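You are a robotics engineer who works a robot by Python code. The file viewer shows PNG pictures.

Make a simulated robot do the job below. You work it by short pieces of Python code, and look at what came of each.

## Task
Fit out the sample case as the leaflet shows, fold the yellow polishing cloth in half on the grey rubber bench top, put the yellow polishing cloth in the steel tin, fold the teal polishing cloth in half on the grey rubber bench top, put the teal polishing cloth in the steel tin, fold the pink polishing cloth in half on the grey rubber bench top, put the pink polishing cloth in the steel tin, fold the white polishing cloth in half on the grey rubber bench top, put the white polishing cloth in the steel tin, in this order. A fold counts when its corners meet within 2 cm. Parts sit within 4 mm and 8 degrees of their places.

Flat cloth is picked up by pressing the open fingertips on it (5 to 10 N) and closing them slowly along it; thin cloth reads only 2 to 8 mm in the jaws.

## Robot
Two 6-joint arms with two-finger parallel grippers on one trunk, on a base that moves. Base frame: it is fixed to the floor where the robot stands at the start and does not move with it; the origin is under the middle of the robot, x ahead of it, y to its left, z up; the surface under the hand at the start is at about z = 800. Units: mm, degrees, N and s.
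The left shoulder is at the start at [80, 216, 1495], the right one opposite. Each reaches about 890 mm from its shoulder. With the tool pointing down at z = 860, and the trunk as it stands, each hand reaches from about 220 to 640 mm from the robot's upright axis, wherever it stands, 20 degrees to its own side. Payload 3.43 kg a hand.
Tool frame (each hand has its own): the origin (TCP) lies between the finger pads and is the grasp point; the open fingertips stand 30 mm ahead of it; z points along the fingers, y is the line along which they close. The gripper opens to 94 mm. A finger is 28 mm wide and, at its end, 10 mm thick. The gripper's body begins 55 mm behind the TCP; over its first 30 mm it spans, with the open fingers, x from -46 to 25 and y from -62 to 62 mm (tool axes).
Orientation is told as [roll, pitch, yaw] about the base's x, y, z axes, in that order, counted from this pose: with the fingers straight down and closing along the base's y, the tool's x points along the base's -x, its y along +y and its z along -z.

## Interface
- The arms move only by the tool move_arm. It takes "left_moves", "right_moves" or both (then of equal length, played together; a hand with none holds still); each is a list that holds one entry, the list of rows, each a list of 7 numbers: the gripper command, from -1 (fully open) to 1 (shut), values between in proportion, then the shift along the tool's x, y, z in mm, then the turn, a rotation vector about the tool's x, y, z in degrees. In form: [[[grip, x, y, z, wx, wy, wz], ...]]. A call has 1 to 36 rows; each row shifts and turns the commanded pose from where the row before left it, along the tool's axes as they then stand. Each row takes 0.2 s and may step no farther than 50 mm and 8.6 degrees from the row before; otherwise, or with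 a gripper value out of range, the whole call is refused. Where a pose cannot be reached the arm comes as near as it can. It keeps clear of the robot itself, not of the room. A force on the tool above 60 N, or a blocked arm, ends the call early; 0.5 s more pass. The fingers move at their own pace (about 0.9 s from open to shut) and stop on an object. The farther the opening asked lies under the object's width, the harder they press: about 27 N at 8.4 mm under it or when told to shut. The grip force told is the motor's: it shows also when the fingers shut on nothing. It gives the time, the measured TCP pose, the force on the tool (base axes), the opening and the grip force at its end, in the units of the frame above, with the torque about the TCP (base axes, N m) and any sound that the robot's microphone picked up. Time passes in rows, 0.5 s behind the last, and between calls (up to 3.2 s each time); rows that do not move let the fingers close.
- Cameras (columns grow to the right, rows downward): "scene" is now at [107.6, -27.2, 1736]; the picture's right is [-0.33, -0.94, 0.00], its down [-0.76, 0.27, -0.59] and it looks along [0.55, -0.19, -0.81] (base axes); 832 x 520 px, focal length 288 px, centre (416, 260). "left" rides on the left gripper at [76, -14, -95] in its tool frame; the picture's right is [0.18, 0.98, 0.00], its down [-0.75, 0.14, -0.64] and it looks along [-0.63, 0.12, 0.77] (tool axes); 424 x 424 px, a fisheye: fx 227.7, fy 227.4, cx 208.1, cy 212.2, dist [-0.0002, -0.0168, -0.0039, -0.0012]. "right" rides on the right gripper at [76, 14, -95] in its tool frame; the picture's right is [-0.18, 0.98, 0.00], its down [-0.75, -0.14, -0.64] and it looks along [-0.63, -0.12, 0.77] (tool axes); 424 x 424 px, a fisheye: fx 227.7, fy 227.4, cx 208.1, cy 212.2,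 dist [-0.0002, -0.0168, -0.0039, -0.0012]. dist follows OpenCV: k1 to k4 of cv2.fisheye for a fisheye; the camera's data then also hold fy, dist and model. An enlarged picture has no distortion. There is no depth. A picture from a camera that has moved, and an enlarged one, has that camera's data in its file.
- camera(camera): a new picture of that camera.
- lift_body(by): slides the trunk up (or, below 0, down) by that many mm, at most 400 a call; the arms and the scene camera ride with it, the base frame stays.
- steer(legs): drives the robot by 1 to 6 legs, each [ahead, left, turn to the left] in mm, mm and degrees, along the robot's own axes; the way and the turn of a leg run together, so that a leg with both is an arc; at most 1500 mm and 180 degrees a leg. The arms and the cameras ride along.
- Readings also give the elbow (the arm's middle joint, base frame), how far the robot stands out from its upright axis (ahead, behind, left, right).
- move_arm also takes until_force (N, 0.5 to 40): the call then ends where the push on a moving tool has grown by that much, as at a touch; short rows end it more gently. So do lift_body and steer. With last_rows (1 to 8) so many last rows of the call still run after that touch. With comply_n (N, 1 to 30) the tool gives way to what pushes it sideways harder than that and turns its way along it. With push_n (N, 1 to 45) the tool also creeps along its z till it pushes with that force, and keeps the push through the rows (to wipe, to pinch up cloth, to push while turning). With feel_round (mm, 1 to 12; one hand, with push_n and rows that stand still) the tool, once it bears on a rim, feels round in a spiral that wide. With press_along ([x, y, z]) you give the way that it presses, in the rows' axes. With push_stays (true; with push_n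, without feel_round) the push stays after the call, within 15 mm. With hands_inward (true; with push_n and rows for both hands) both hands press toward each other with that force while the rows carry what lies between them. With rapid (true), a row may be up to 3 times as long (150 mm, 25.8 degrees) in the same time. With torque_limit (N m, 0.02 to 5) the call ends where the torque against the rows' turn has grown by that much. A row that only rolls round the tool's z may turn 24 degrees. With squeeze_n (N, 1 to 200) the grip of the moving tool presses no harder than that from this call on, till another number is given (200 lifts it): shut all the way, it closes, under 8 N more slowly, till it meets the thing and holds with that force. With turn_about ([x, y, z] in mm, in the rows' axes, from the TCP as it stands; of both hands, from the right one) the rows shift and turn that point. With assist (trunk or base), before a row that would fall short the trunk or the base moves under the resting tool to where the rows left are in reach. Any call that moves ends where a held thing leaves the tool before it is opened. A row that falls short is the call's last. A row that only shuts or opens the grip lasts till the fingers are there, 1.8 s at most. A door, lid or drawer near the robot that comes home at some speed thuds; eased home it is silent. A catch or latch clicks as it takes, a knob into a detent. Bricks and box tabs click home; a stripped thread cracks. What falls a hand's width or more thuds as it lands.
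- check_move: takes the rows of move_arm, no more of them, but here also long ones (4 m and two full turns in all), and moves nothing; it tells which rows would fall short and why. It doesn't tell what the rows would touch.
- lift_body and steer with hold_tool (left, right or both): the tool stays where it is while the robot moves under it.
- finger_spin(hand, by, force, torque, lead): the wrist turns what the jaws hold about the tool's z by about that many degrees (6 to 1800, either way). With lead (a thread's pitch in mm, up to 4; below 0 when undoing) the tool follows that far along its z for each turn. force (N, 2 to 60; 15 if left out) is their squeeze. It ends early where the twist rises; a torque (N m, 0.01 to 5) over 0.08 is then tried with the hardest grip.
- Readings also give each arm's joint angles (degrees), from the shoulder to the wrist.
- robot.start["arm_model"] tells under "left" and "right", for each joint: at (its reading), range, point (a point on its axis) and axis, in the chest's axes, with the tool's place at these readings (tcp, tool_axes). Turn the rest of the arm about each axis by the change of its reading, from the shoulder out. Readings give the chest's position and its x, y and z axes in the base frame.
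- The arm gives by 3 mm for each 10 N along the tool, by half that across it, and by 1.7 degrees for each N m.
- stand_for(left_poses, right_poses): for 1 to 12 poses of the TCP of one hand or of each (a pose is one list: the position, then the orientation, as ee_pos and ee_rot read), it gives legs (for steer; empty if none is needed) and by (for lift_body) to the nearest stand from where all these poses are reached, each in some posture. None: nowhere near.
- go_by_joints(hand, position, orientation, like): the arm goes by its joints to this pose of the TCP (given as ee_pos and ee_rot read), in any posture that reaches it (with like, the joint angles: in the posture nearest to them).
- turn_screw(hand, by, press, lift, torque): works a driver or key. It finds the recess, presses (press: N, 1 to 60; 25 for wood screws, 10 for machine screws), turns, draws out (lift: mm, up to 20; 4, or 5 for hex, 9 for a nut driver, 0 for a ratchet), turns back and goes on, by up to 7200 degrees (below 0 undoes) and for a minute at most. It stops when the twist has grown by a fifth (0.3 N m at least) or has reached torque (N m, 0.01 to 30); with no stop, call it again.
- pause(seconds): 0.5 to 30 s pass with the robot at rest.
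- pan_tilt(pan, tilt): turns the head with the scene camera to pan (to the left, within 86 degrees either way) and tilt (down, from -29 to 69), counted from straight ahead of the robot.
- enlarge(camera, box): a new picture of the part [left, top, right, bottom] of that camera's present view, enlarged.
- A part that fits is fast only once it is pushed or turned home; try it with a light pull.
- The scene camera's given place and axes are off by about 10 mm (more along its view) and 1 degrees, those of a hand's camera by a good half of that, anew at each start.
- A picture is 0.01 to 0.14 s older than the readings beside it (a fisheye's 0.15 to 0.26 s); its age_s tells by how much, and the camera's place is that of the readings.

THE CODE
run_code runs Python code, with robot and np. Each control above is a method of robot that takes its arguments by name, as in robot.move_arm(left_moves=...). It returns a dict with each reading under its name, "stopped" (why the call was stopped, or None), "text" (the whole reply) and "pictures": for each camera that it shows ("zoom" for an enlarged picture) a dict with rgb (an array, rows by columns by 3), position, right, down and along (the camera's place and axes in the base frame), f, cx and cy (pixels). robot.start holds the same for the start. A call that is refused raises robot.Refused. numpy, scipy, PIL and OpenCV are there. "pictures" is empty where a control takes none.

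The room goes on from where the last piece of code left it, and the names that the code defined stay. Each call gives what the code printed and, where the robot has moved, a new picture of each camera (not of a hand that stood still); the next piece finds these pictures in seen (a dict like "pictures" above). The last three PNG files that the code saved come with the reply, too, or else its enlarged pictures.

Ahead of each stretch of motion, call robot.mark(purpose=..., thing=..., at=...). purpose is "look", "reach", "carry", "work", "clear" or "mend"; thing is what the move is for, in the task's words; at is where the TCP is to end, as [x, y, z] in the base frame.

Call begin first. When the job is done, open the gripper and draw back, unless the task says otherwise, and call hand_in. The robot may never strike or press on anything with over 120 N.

Request:
begin()

```text
The code runs in /workdir/runs/start0.
t: 0.0
left_ee_pos: [514.6, 86.0, 1025.8]
left_ee_rot: [0.0, 0.0, 0.0]
left_wrist_force: [0.0, 0.0, 0.0]
left_torque: [0.0, 0.0, 0.0]
left_gripper_width: 94.0
left_gripper_force: 0.1
left_joint angles: [-16.6, 17.0, 0.0, 92.5, 0.0, -109.5, 16.6]
left_elbow: [216.0, 175.0, 1160.0]
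right_ee_pos: [407.7, -215.1, 1025.6]
right_ee_rot: [0.0, 0.0, 0.0]
right_wrist_force: [0.0, 0.0, 0.0]
right_torque: [0.0, 0.0, 0.0]
right_gripper_width: 94.0
right_gripper_force: 0.1
right_joint angles: [-0.1, -2.1, 0.0, 116.8, 0.0, -114.7, 0.1]
right_elbow: [103.0, -216.0, 1132.0]
trunk travel left (down, up): [-827.0, 13.0]
robot x, y, heading: [0.6, -1.3, 0.0]
stands out: [560.0, 330.0, 300.0, 300.0]
chest position: [0.3, -0.0, 1495.3]
chest axes: [[1.0, 0.0, -0.0002], [0.0, 1.0, 0.0], [0.0002, 0.0, 1.0]]
head pan, tilt: [-19.4, 54.0]
at 0 s; pictures: scene, right, left
```

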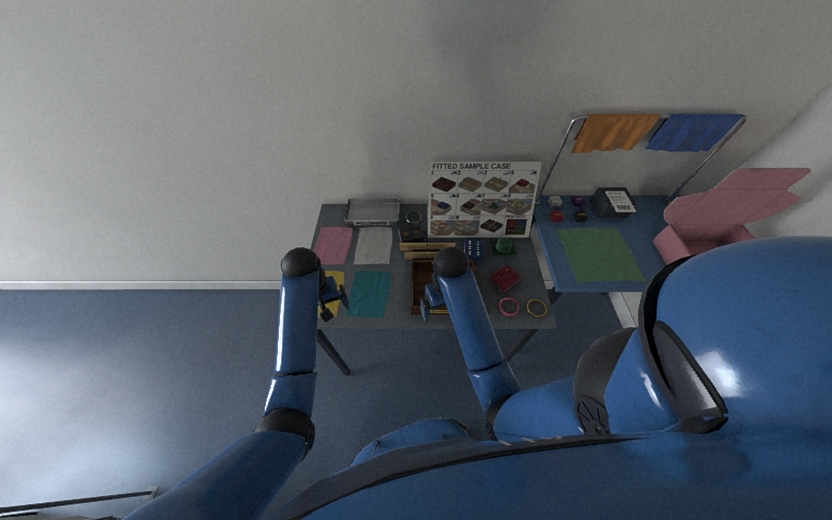

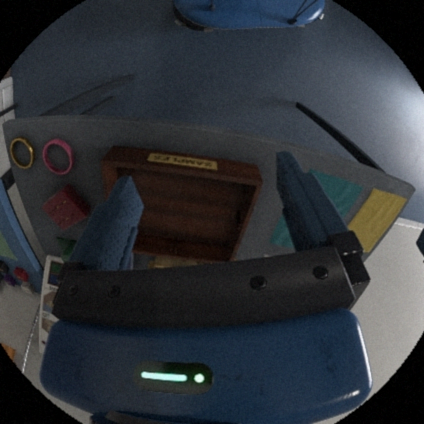

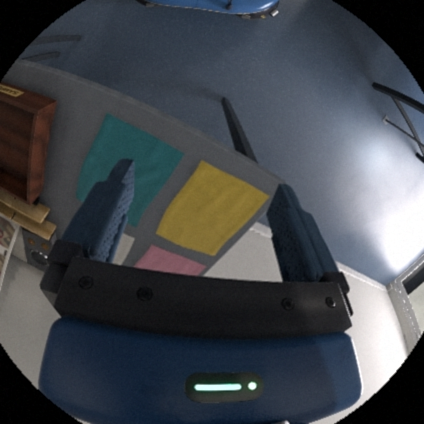

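```python
from PIL import Image
import cv2
print(robot.start.keys())
for k,p in robot.start['pictures'].items():
    print(k,{a:b for a,b in p.items() if a!='rgb'})
r=robot.enlarge(camera='scene',box=[420,155,550,245])
print(r['text'])
z=r['pictures']['zoom']; print(z['rgb'].shape)
r2=robot.enlarge(camera='scene',box=[390,220,560,335])
r3=robot.enlarge(camera='scene',box=[290,190,460,335])
```

```text
dict_keys(['stopped', 'text', 't', 'left_ee_pos', 'left_ee_rot', 'left_wrist_force', 'left_torque', 'left_gripper_width', 'left_gripper_force', 'left_joint angles', 'left_elbow', 'right_ee_pos', 'right_ee_rot', 'right_wrist_force', 'right_torque', 'right_gripper_width', 'right_gripper_force', 'right_joint angles', 'right_elbow', 'trunk travel left (down, up)', 'robot x, y, heading', 'stands out', 'chest position', 'chest axes', 'head pan, tilt', 'pictures', 'arm_model'])
scene {'position': array([ 107.6,  -27.2, 1736. ]), 'right': array([-0.3315, -0.9435,  0.    ]), 'down': array([-0.7638,  0.2683, -0.587 ]), 'along': array([ 0.5538, -0.1946, -0.8096]), 'f': 288.4, 'cx': 416.0, 'cy': 260.0, 'age_s': 0.116}
right {'position': array([ 331.5, -201.4, 1120.9]), 'right': array([1.843e-01, 9.828e-01, 2.000e-04]), 'down': array([ 0.7533, -0.1414,  0.6423]), 'along': array([ 0.6313, -0.1182, -0.7664]), 'f': 227.7, 'cx': 208.1, 'cy': 212.2, 'fy': 227.4, 'dist': array([-0.0002, -0.0168, -0.0039, -0.0012]), 'model': 'fisheye', 'age_s': 0.175}
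left {'position': array([ 438.5,   71.4, 1120.8]), 'right': array([-1.837e-01,  9.830e-01,  6.000e-04]), 'down': array([0.7531, 0.1403, 0.6428]), 'along': array([ 0.6317,  0.1185, -0.7661]), 'f': 227.7, 'cx': 208.1, 'cy': 212.2, 'fy': 227.4, 'dist': array([-0.0002, -0.0168, -0.0039, -0.0012]), 'model': 'fisheye', 'age_s': 0.221}
5.78 times; it has an f, cx and cy of its own
(520, 832, 3)
at 0 s; pictures: 002_zoom.png, 003_zoom.png, 004_zoom.png
```

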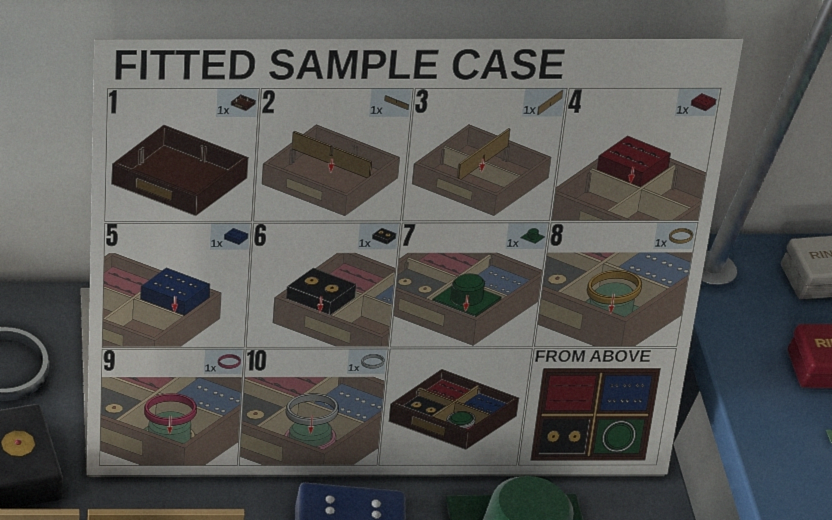

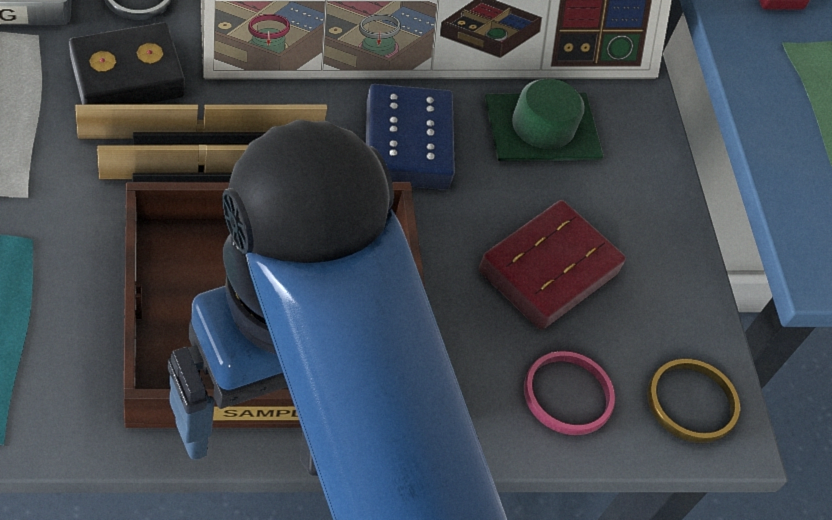

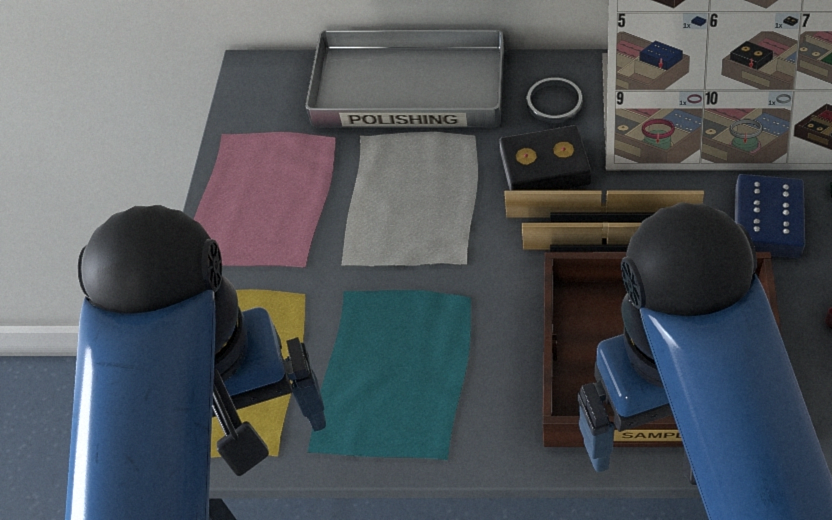

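```python
import os
print(os.getcwd(), os.listdir('.'))
def zoom(cam,box,name=None):
    r=robot.enlarge(camera=cam,box=box)
    z=r['pictures']['zoom']
    return z
# multiple-frame averaging for sharper leaflet
def zavg(cam,box,n=6):
    zs=[zoom(cam,box) for i in range(n)]
    z=dict(zs[0]); z['rgb']=np.mean([q['rgb'].astype(float) for q in zs],0)
    return z
def save(img,name,scale=1,gain=1,gamma=1):
    a=np.clip(255*(np.clip(np.asarray(img,float)*gain/255,0,1))**gamma,0,255).astype(np.uint8)
    if scale!=1: a=cv2.resize(a,None,fx=scale,fy=scale,interpolation=cv2.INTER_CUBIC)
    Image.fromarray(a).save(name)
a=zavg('scene',[430,165,490,200]); save(a['rgb'],'a.png',1.5,1.5)
b=zavg('scene',[482,165,542,200]); save(b['rgb'],'b.png',1.5,1.5)
c=zavg('scene',[482,203,538,238]); save(c['rgb'],'c.png',1.5,1.5)
```

```text
/workdir/runs/start0 ['now.json', '.link', '.new', '.mark', '.shown', 'printed.txt', 'pics']
at 0 s; pictures: a.png, b.png, c.png
```

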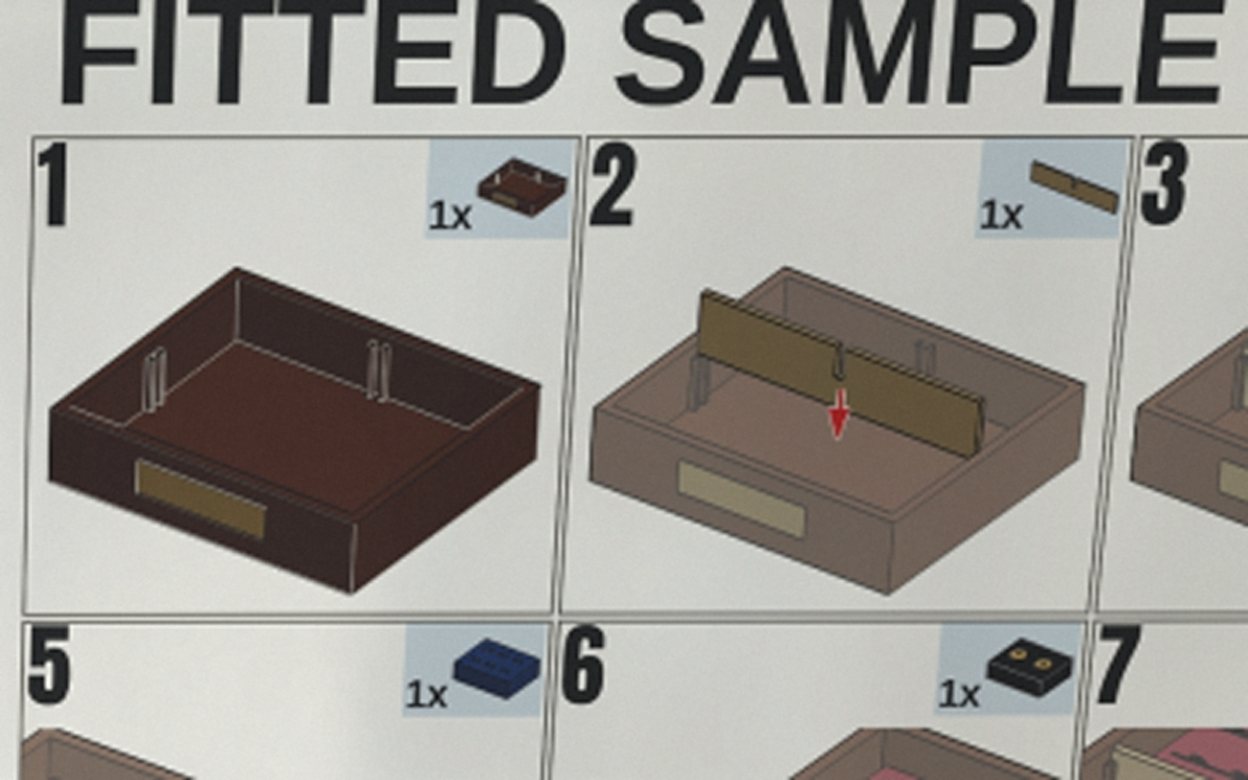

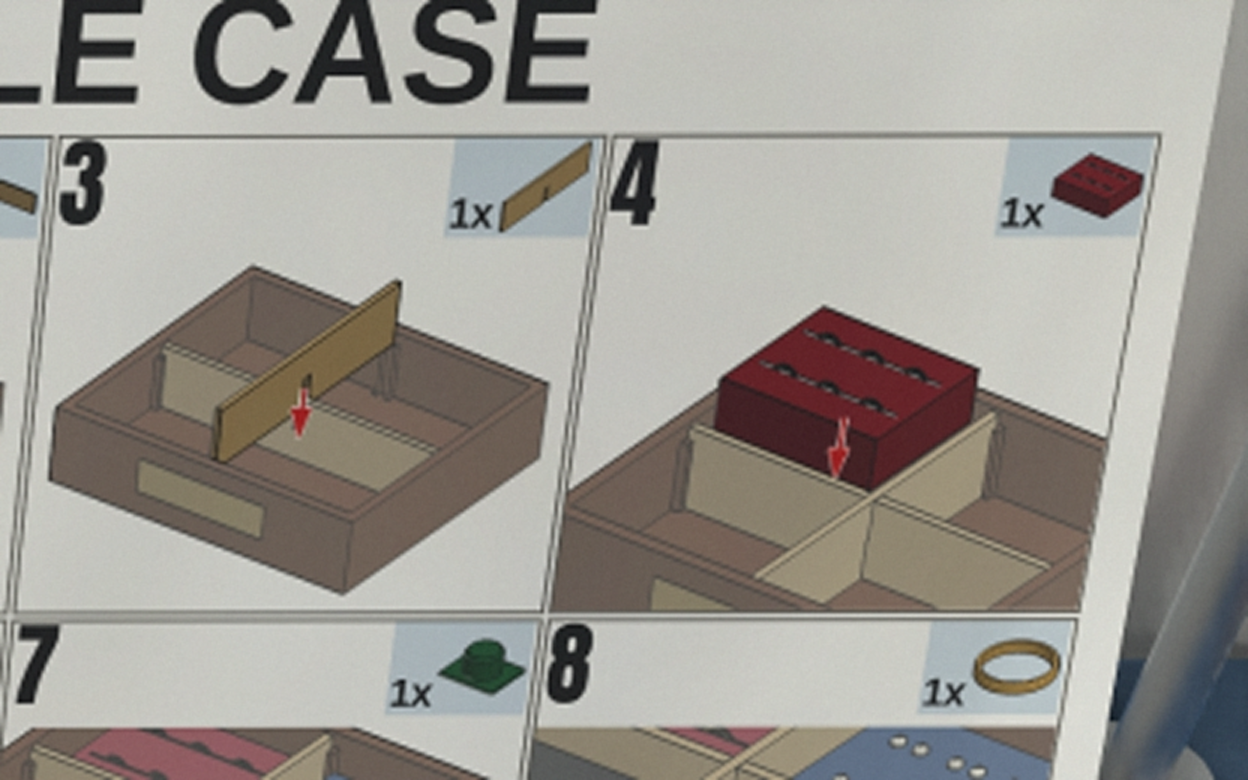

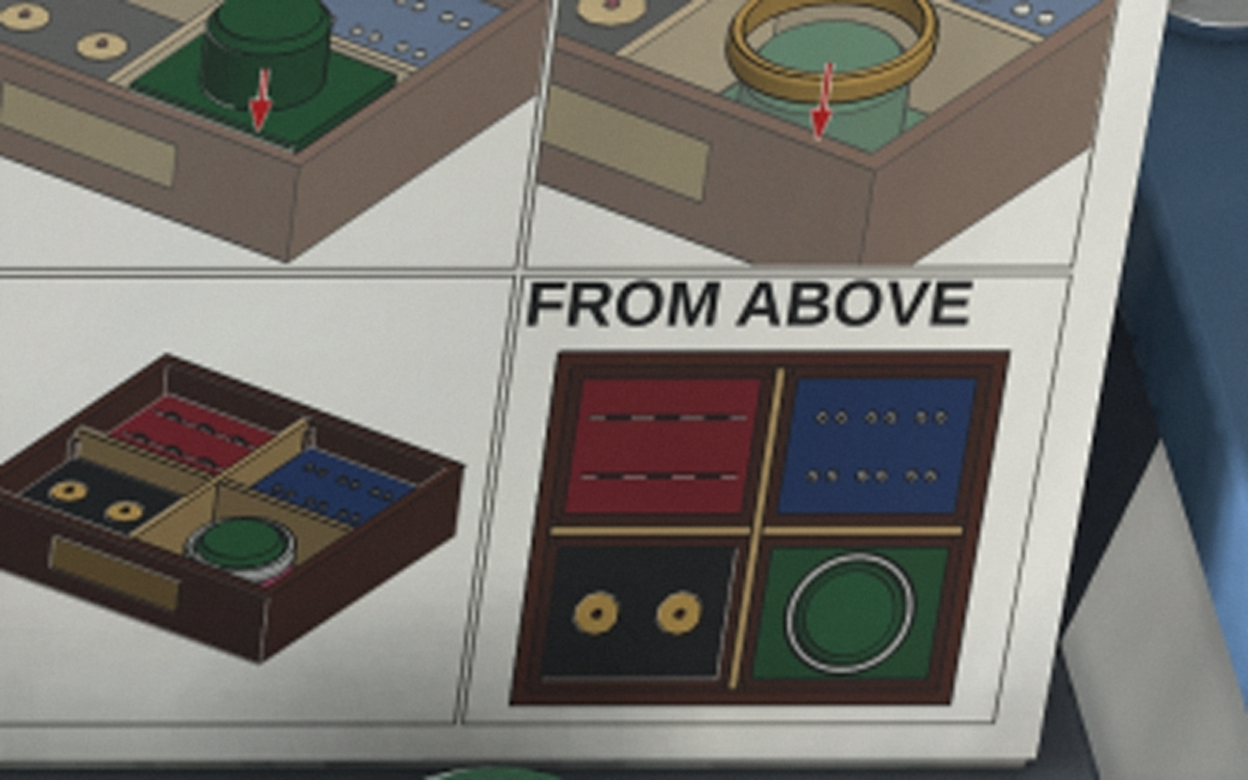

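```python
a=zavg('scene',[426,192,496,238]); save(a['rgb'],'a.png',1.5,1.5)
b=zavg('scene',[394,208,466,270]); save(b['rgb'],'b.png',1.5,1.8,0.8)
c=zavg('scene',[455,230,555,325]); save(c['rgb'],'c.png',1.5,1.8,0.8)
zb,zc=b,c
```

```text
at 0 s; pictures: a.png, b.png, c.png
```

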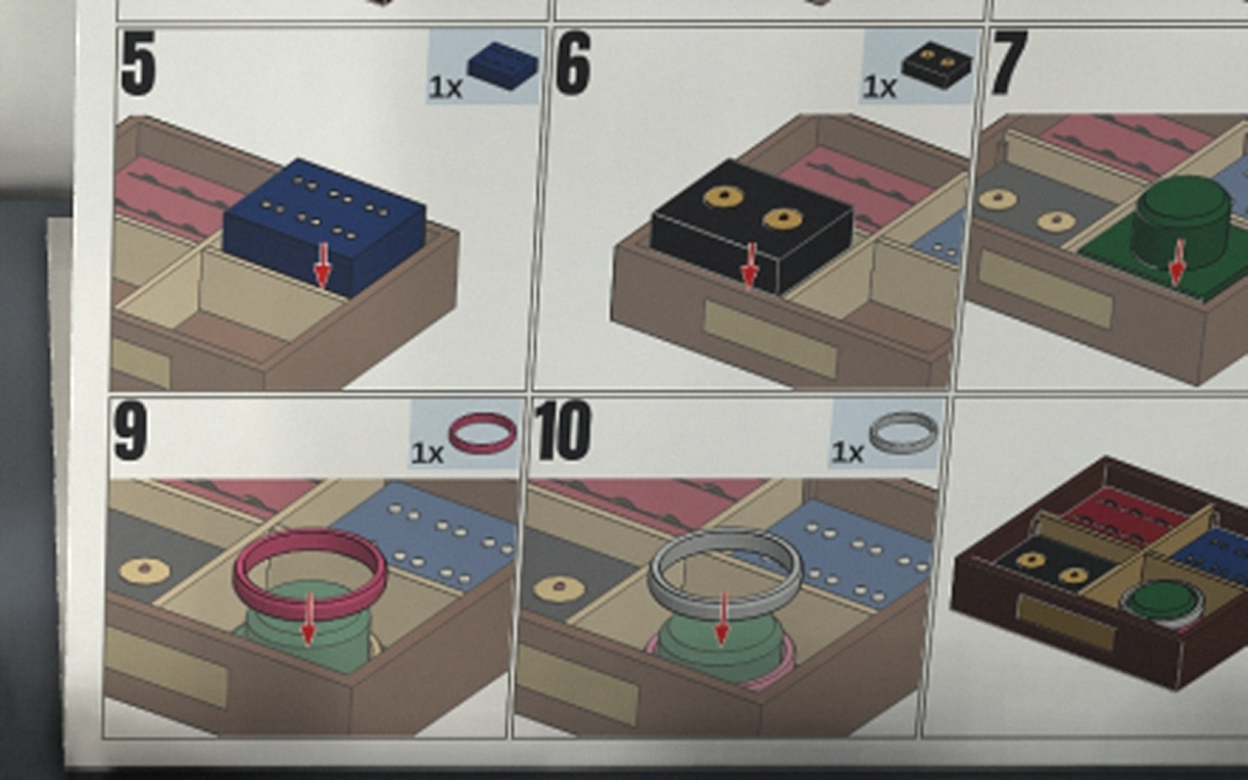

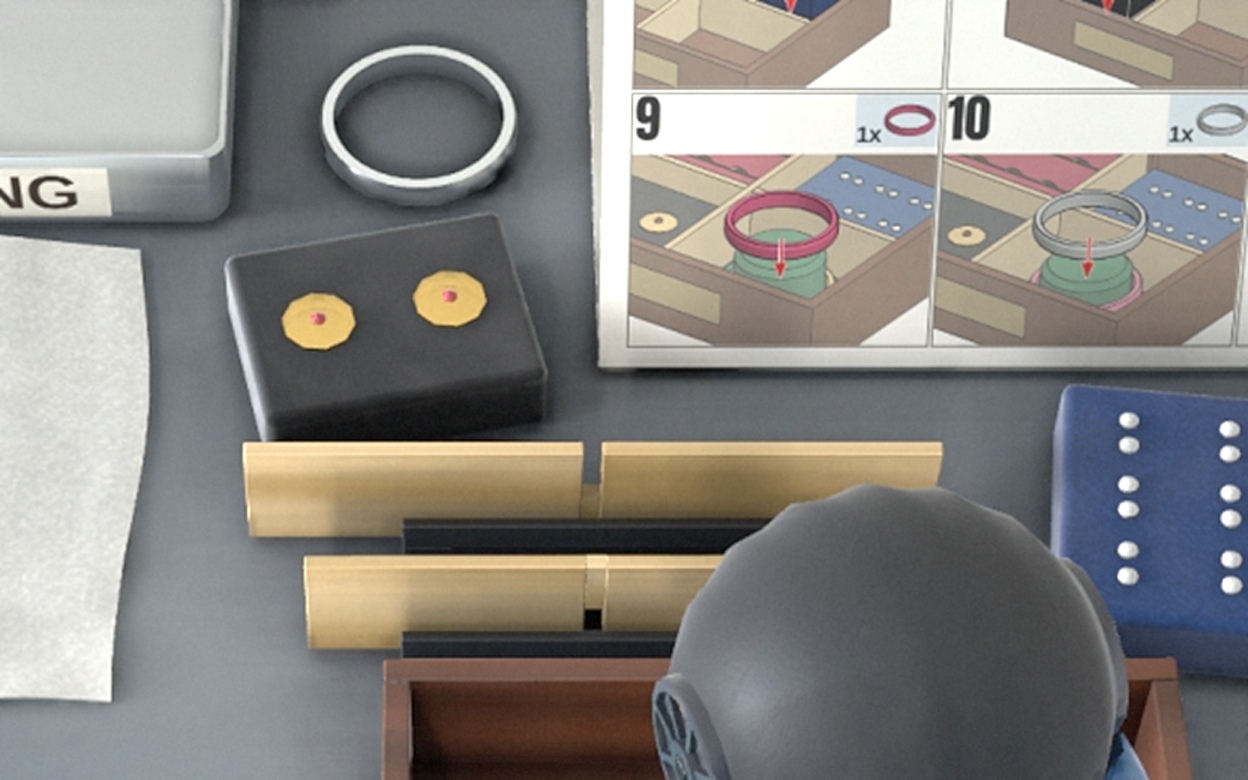

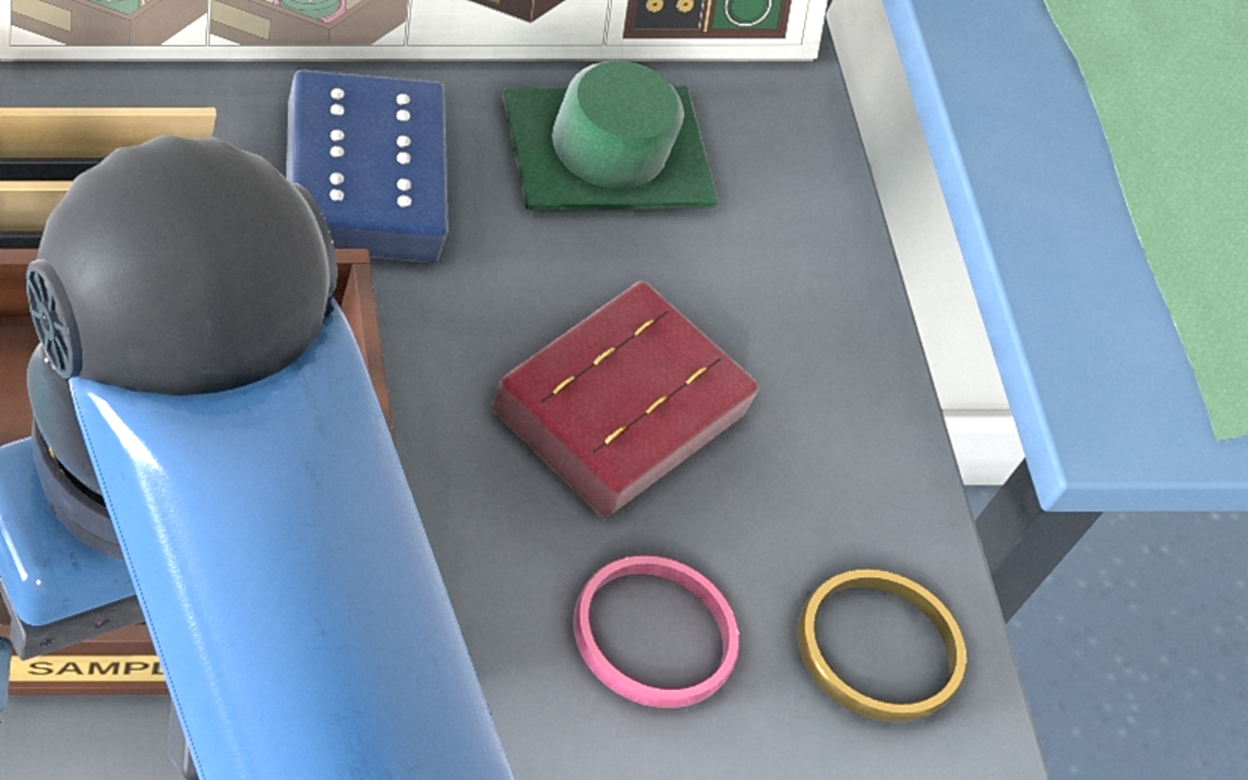

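```python
from scipy.spatial.transform import Rotation as Rot
from scipy.optimize import least_squares
np.set_printoptions(precision=2,suppress=True,linewidth=150)
def camR(p): return np.array([p['right'],p['down'],p['along']],float).T
def ray(p,uv):
    u,v=uv
    x=(u-p['cx'])/p['f']; y=(v-p['cy'])/p.get('fy',p['f'])
    if p.get('model')=='fisheye':
        td=np.hypot(x,y); k=p['dist']; t=td
        for i in range(20):
            t=td/(1+k[0]*t**2+k[1]*t**4+k[2]*t**6+k[3]*t**8)
        s=np.sin(t)/max(td,1e-9); d=np.array([x*s,y*s,np.cos(t)])
    else: d=np.array([x,y,1.])
    d=camR(p)@d; return d/np.linalg.norm(d)
def proj(p,P):
    P=np.asarray(P,float); c=(P-np.asarray(p['position']))@camR(p)
    if p.get('model')=='fisheye':
        r=np.hypot(c[...,0],c[...,1]); t=np.arctan2(r,c[...,2]); k=p['dist']
        td=t*(1+k[0]*t**2+k[1]*t**4+k[2]*t**6+k[3]*t**8); s=td/np.maximum(r,1e-9)
        return np.stack([p['cx']+p['f']*c[...,0]*s,p['cy']+p['fy']*c[...,1]*s],-1)
    return np.stack([p['cx']+p['f']*c[...,0]/c[...,2],p['cy']+p.get('fy',p['f'])*c[...,1]/c[...,2]],-1)
def onz(p,uv,z):
    d=ray(p,uv); o=np.asarray(p['position'],float); return o+d*(z-o[2])/d[2]
def tri(obs):
    A=np.zeros((3,3));b=np.zeros(3)
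    for p,uv in obs:
        d=ray(p,uv);M=np.eye(3)-np.outer(d,d);A+=M;b+=M@p['position']
    P=np.linalg.solve(A,b)
    return P,[float(np.linalg.norm(np.cross(P-p['position'],ray(p,uv)))) for p,uv in obs]
TH=np.radians(-19.4)
U=np.array([np.cos(TH),np.sin(TH),0]);V=np.array([-np.sin(TH),np.cos(TH),0]);Z=np.array([0,0,1.])
def T(P): P=np.asarray(P,float); return np.stack([P@U,P@V,P[...,2]],-1)
def B(q): q=np.asarray(q,float); return q[...,0:1]*U+q[...,1:2]*V+q[...,2:3]*Z
def ortho(p,z,ur,vr,s=2,grid=20,gain=1.6,gamma=0.8):
    us=np.arange(ur[1],ur[0],-1/s); vs=np.arange(vr[1],vr[0],-1/s)
    vv,uu=np.meshgrid(vs,us); P=B(np.stack([uu,vv,np.full_like(uu,z)],-1))
    uv=proj(p,P).astype(np.float32)
    im=cv2.remap(np.asarray(p['rgb'],np.float32),uv[...,0]-0.5*0,uv[...,1]-0.5*0,cv2.INTER_CUBIC)
    im=np.clip(255*np.clip(im*gain/255,0,1)**gamma,0,255).astype(np.uint8)
    if grid:
        ov=im.copy()
        for u in range(int(np.ceil(ur[0]/grid))*grid,int(ur[1])+1,grid):
            y=int(round((ur[1]-u)*s)); cv2.line(ov,(0,y),(im.shape[1],y),(0,255,255),1)
        for v in range(int(np.ceil(vr[0]/grid))*grid,int(vr[1])+1,grid):
            x=int(round((vr[1]-v)*s)); cv2.line(ov,(x,0),(x,im.shape[0]),(0,255,255),1)
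        im=cv2.addWeighted(ov,0.25,im,0.75,0)
        for u in range(int(np.ceil(ur[0]/grid))*grid,int(ur[1])+1,grid):
            cv2.putText(im,str(u),(0,int((ur[1]-u)*s)),0,0.4,(255,255,0),1)
        for v in range(int(np.ceil(vr[0]/grid))*grid,int(vr[1])+1,grid):
            cv2.putText(im,str(v),(int((vr[1]-v)*s),12),0,0.4,(255,255,0),1)
    return im
S0=zavg('scene',[300,185,570,340],4)
print({k:v for k,v in S0.items() if k!='rgb'})
save(ortho(S0,800,(340,900),(-480,440),1.5,50),'a.png')
R0=zavg('right',[0,100,290,300],4); save(R0['rgb'],'b.png',2,1.8,0.8)
L0=zavg('left',[0,60,300,300],4); save(L0['rgb'],'c.png',2,1.8,0.8)
print(R0['rgb'].shape,{k:v for k,v in R0.items() if k!='rgb'})
print(robot.start['arm_model'])
```

```text
{'position': array([ 107.6,  -27.2, 1736. ]), 'right': array([-0.33, -0.94,  0.  ]), 'down': array([-0.76,  0.27, -0.59]), 'along': array([ 0.55, -0.19, -0.81]), 'f': 888.6, 'cx': 357.5, 'cy': 252.3, 'age_s': 0.116}
(424, 424, 3) {'position': array([ 331.5, -201.4, 1120.9]), 'right': array([0.18, 0.98, 0.  ]), 'down': array([ 0.75, -0.14,  0.64]), 'along': array([ 0.63, -0.12, -0.77]), 'f': 209.3, 'cx': 337.2, 'cy': 237.1, 'age_s': 0.175}
{'left': {'at': [-16.61, 17.04, 0.0, 92.48, 0.0, -109.5, 16.58], 'range': [[-107.0, 107.0], [-66.0, 124.0], [0.0, 0.0], [2.0, 147.0], [-164.0, 164.0], [-115.0, 115.0], [-172.0, 172.0]], 'point': [[79.7, 215.7, 102.1], [79.7, 215.7, 0.2], [110.3, 206.6, -103.7], [215.5, 175.2, -335.4], [319.1, 144.2, -336.3], [514.1, 86.1, -264.1], [514.2, 86.0, -334.1]], 'axis': [[-0.0002, 0.0, 1.0], [-0.2859, -0.9582, 0.0], [0.0, 0.0, 0.0], [-0.2859, -0.9582, 0.0], [-0.9031, 0.2695, -0.3344], [-0.2859, -0.9583, 0.0], [-0.0005, 0.0001, 1.0]], 'slides': [False, False, False, False, False, False, False], 'tcp': [514.2, 86.0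, -469.1], 'tool_axes': [[-1.0, 0.0007, -0.0005], [0.0007, 1.0, -0.0001], [0.0005, -0.0001, -1.0]]}, 'right': {'at': [-0.12, -2.14, 0.0, 116.82, -0.04, -114.68, 0.13], 'range': [[-107.0, 107.0], [-66.0, 124.0], [0.0, 0.0], [2.0, 147.0], [-164.0, 164.0], [-115.0, 115.0], [-172.0, 172.0]], 'point': [[79.7, -215.6, 102.1], [79.7, -215.6, 0.2], [75.7, -215.6, -108.4], [103.2, -215.5, -363.3], [211.0, -215.3, -354.5], [407.2, -214.9, -264.3], [407.2, -214.9, -334.3]], 'axis': [[0.0002, 0.0, -1.0], [0.0021, -1.0, 0.0], [0.0, 0.0, 0.0], [0.0021, -1.0, 0.0], [0.9086, 0.0019, 0.4177], [0.0018, -1.0, 0.0006], [0.0002, -0.0006, -1.0]], 'slides': [False, False, False, False, False, False, False], 'tcp': [407.2, -215.0, -469.3], 'tool_axes': [[-1.0, 0.0004, -0.0002], [0.0004, 1.0, -0.0006], [0.0002, -0.0006, -1.0]]}}
at 0 s; pictures: a.png, b.png, c.png
```

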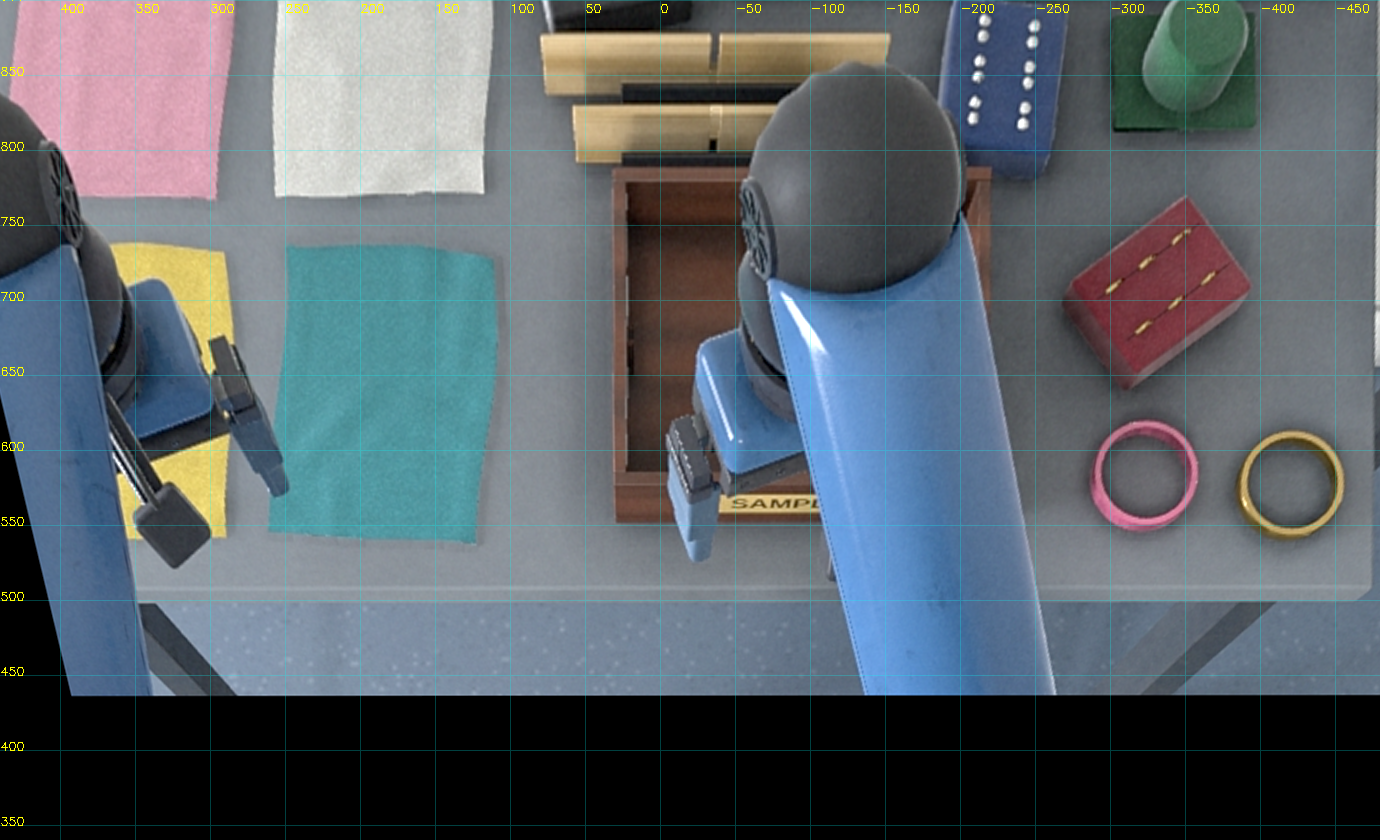

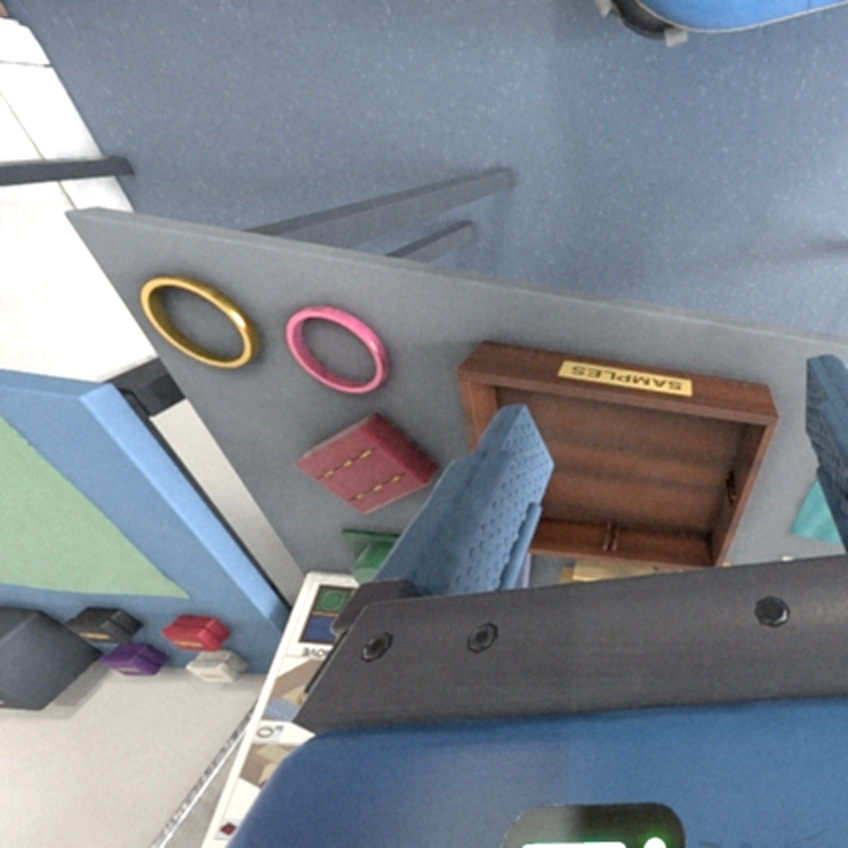

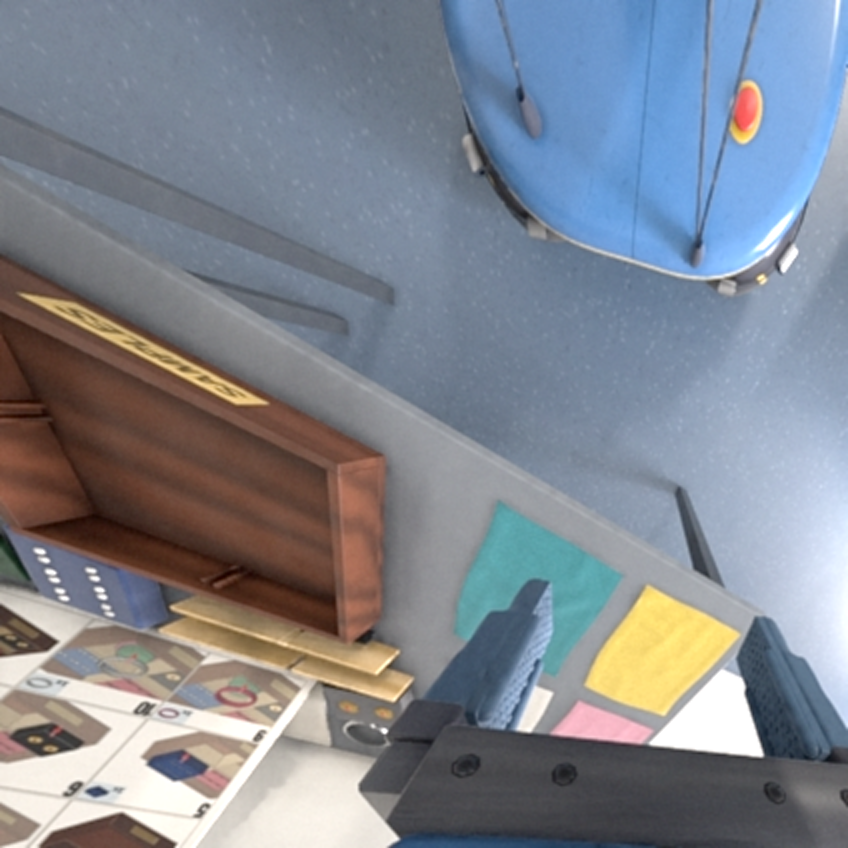

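```python
save(ortho(S0,800,(480,1150),(-500,500),1.4,50),'a.png')
Rf=robot.start['pictures']['right'];Lf=robot.start['pictures']['left']
save(ortho(R0,800,(480,950),(-500,250),1.6,50),'b.png')
save(ortho(L0,800,(480,1050),(-300,500),1.6,50),'c.png')
```

```text
at 0 s; pictures: a.png, b.png, c.png
```

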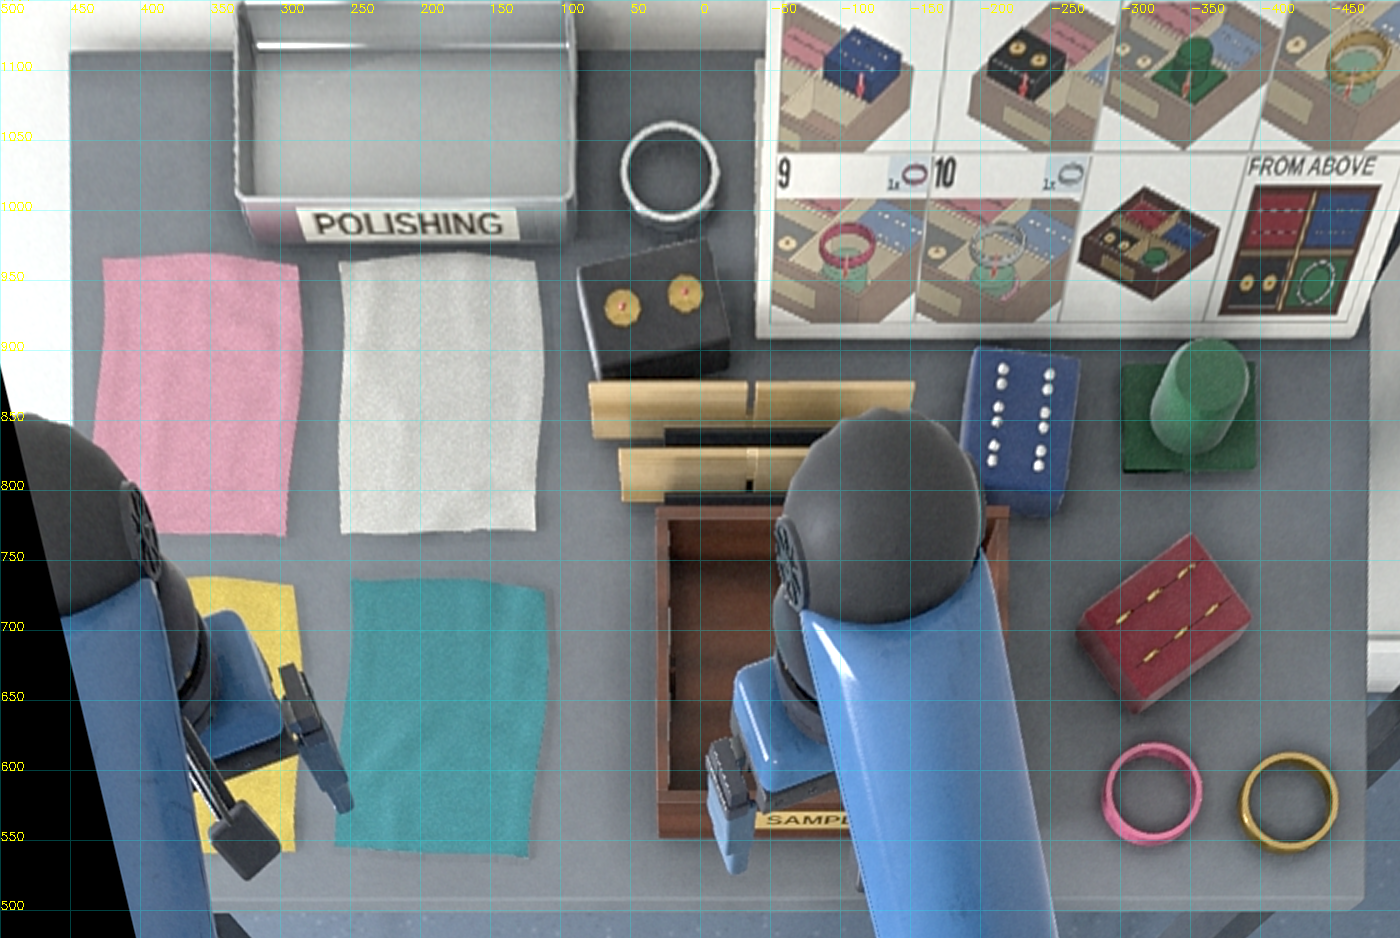

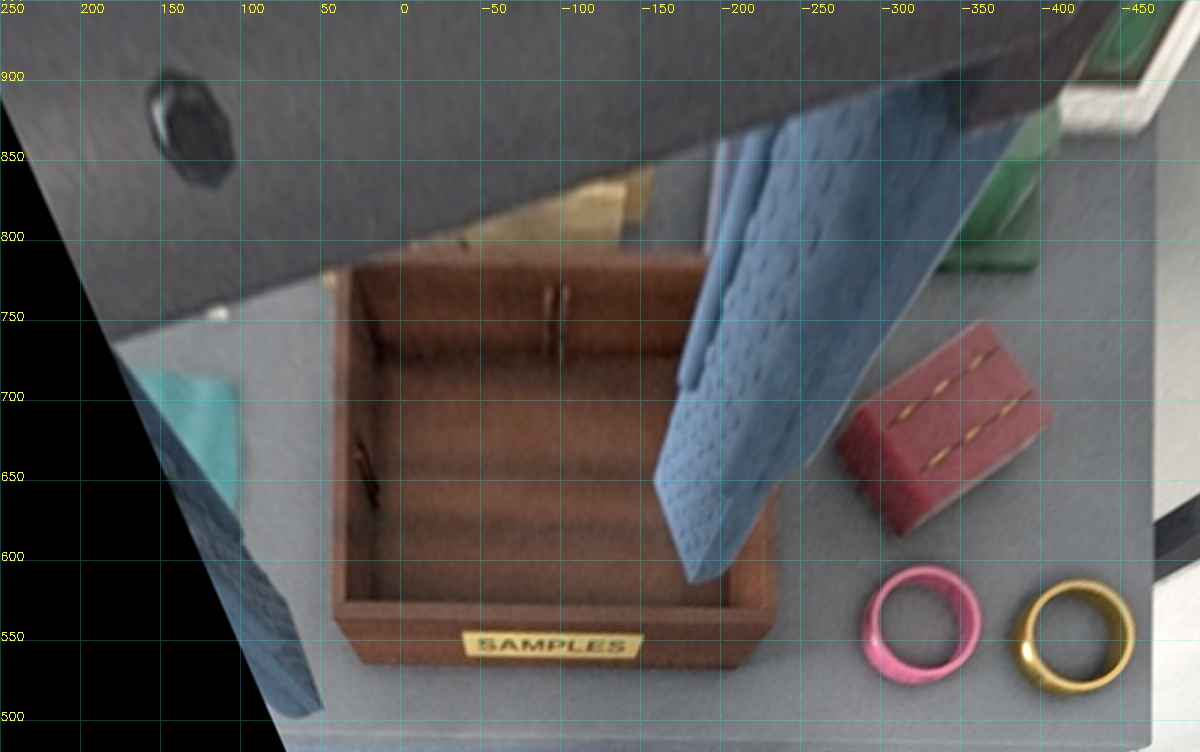

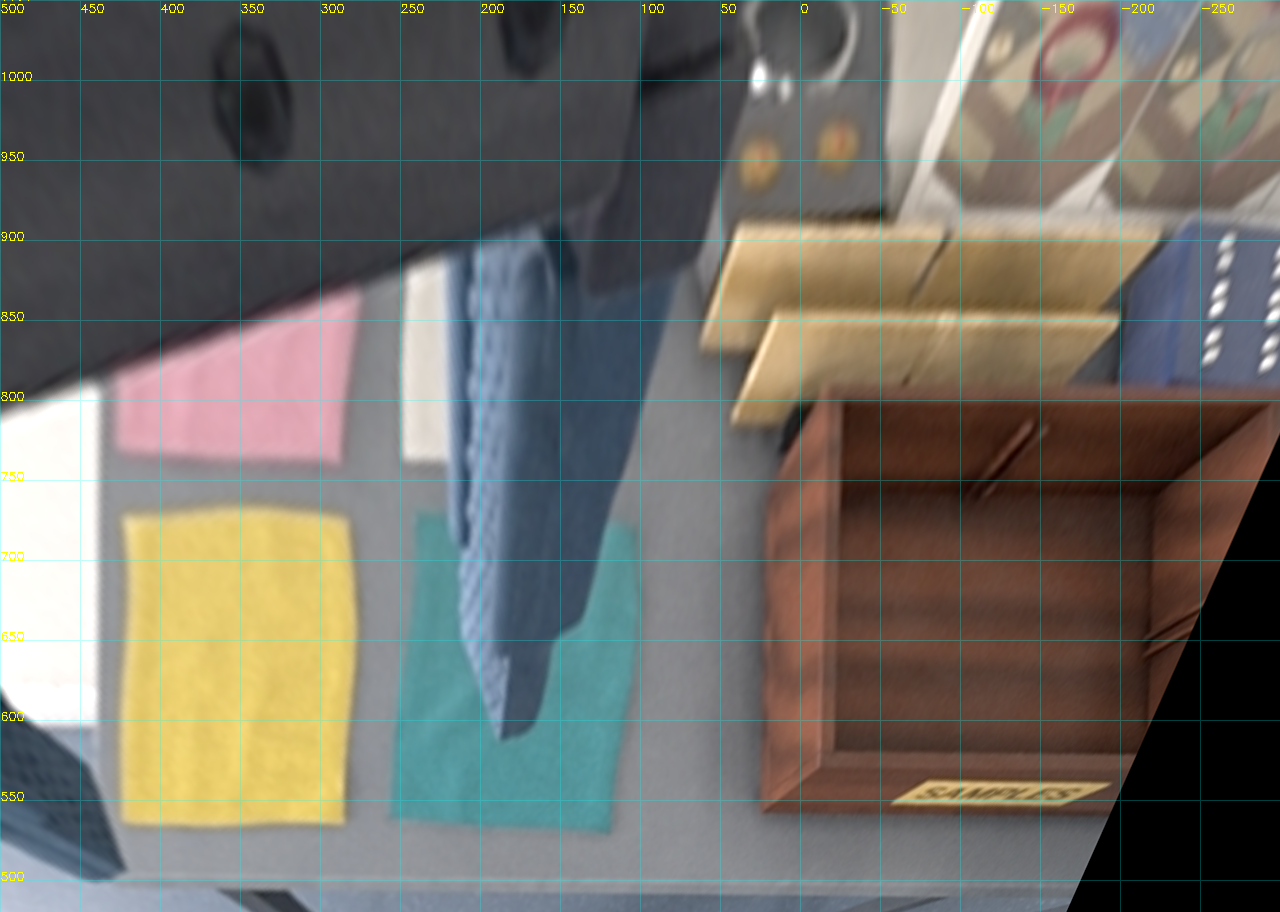

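```python
La=zavg('left',[60,0,360,130],2); save(La['rgb'],'a.png',2,1.6,0.8)
Ra=zavg('right',[60,0,360,130],2); save(Ra['rgb'],'b.png',2,1.6,0.8)
print({k:v for k,v in La.items() if k!='rgb'})
Sa=zavg('scene',[280,290,620,480],2); save(Sa['rgb'],'c.png',1.5,1.8,0.8)
def yawrot(a): return [0,0,a]
def P(u,v,z): return list(B([u,v,z]))
print(robot.stand_for(right_poses=[P(640,-90,880)+[0,0,-19.4],P(835,-40,880)+[0,0,70.6],P(1015,15,840)+[0,0,-19.4],P(570,-420,840)+[0,0,-19.4]])['text'])
print(robot.stand_for(left_poses=[P(1040,200,880)+[0,0,-19.4],P(560,350,830)+[0,0,70.6]])['text'])
```

```text
{'position': array([ 438.5,   71.4, 1120.8]), 'right': array([-0.18,  0.98,  0.  ]), 'down': array([0.75, 0.14, 0.64]), 'along': array([ 0.63,  0.12, -0.77]), 'f': 98.9, 'cx': 211.8, 'cy': 211.8, 'age_s': 0.221}
legs: None
by: None
legs: [[300.0, -225.0, 0.0], [0.0, 0.0, -30.0]]
by: -200.0
at 0 s; pictures: scene, a.png, b.png, c.png
```

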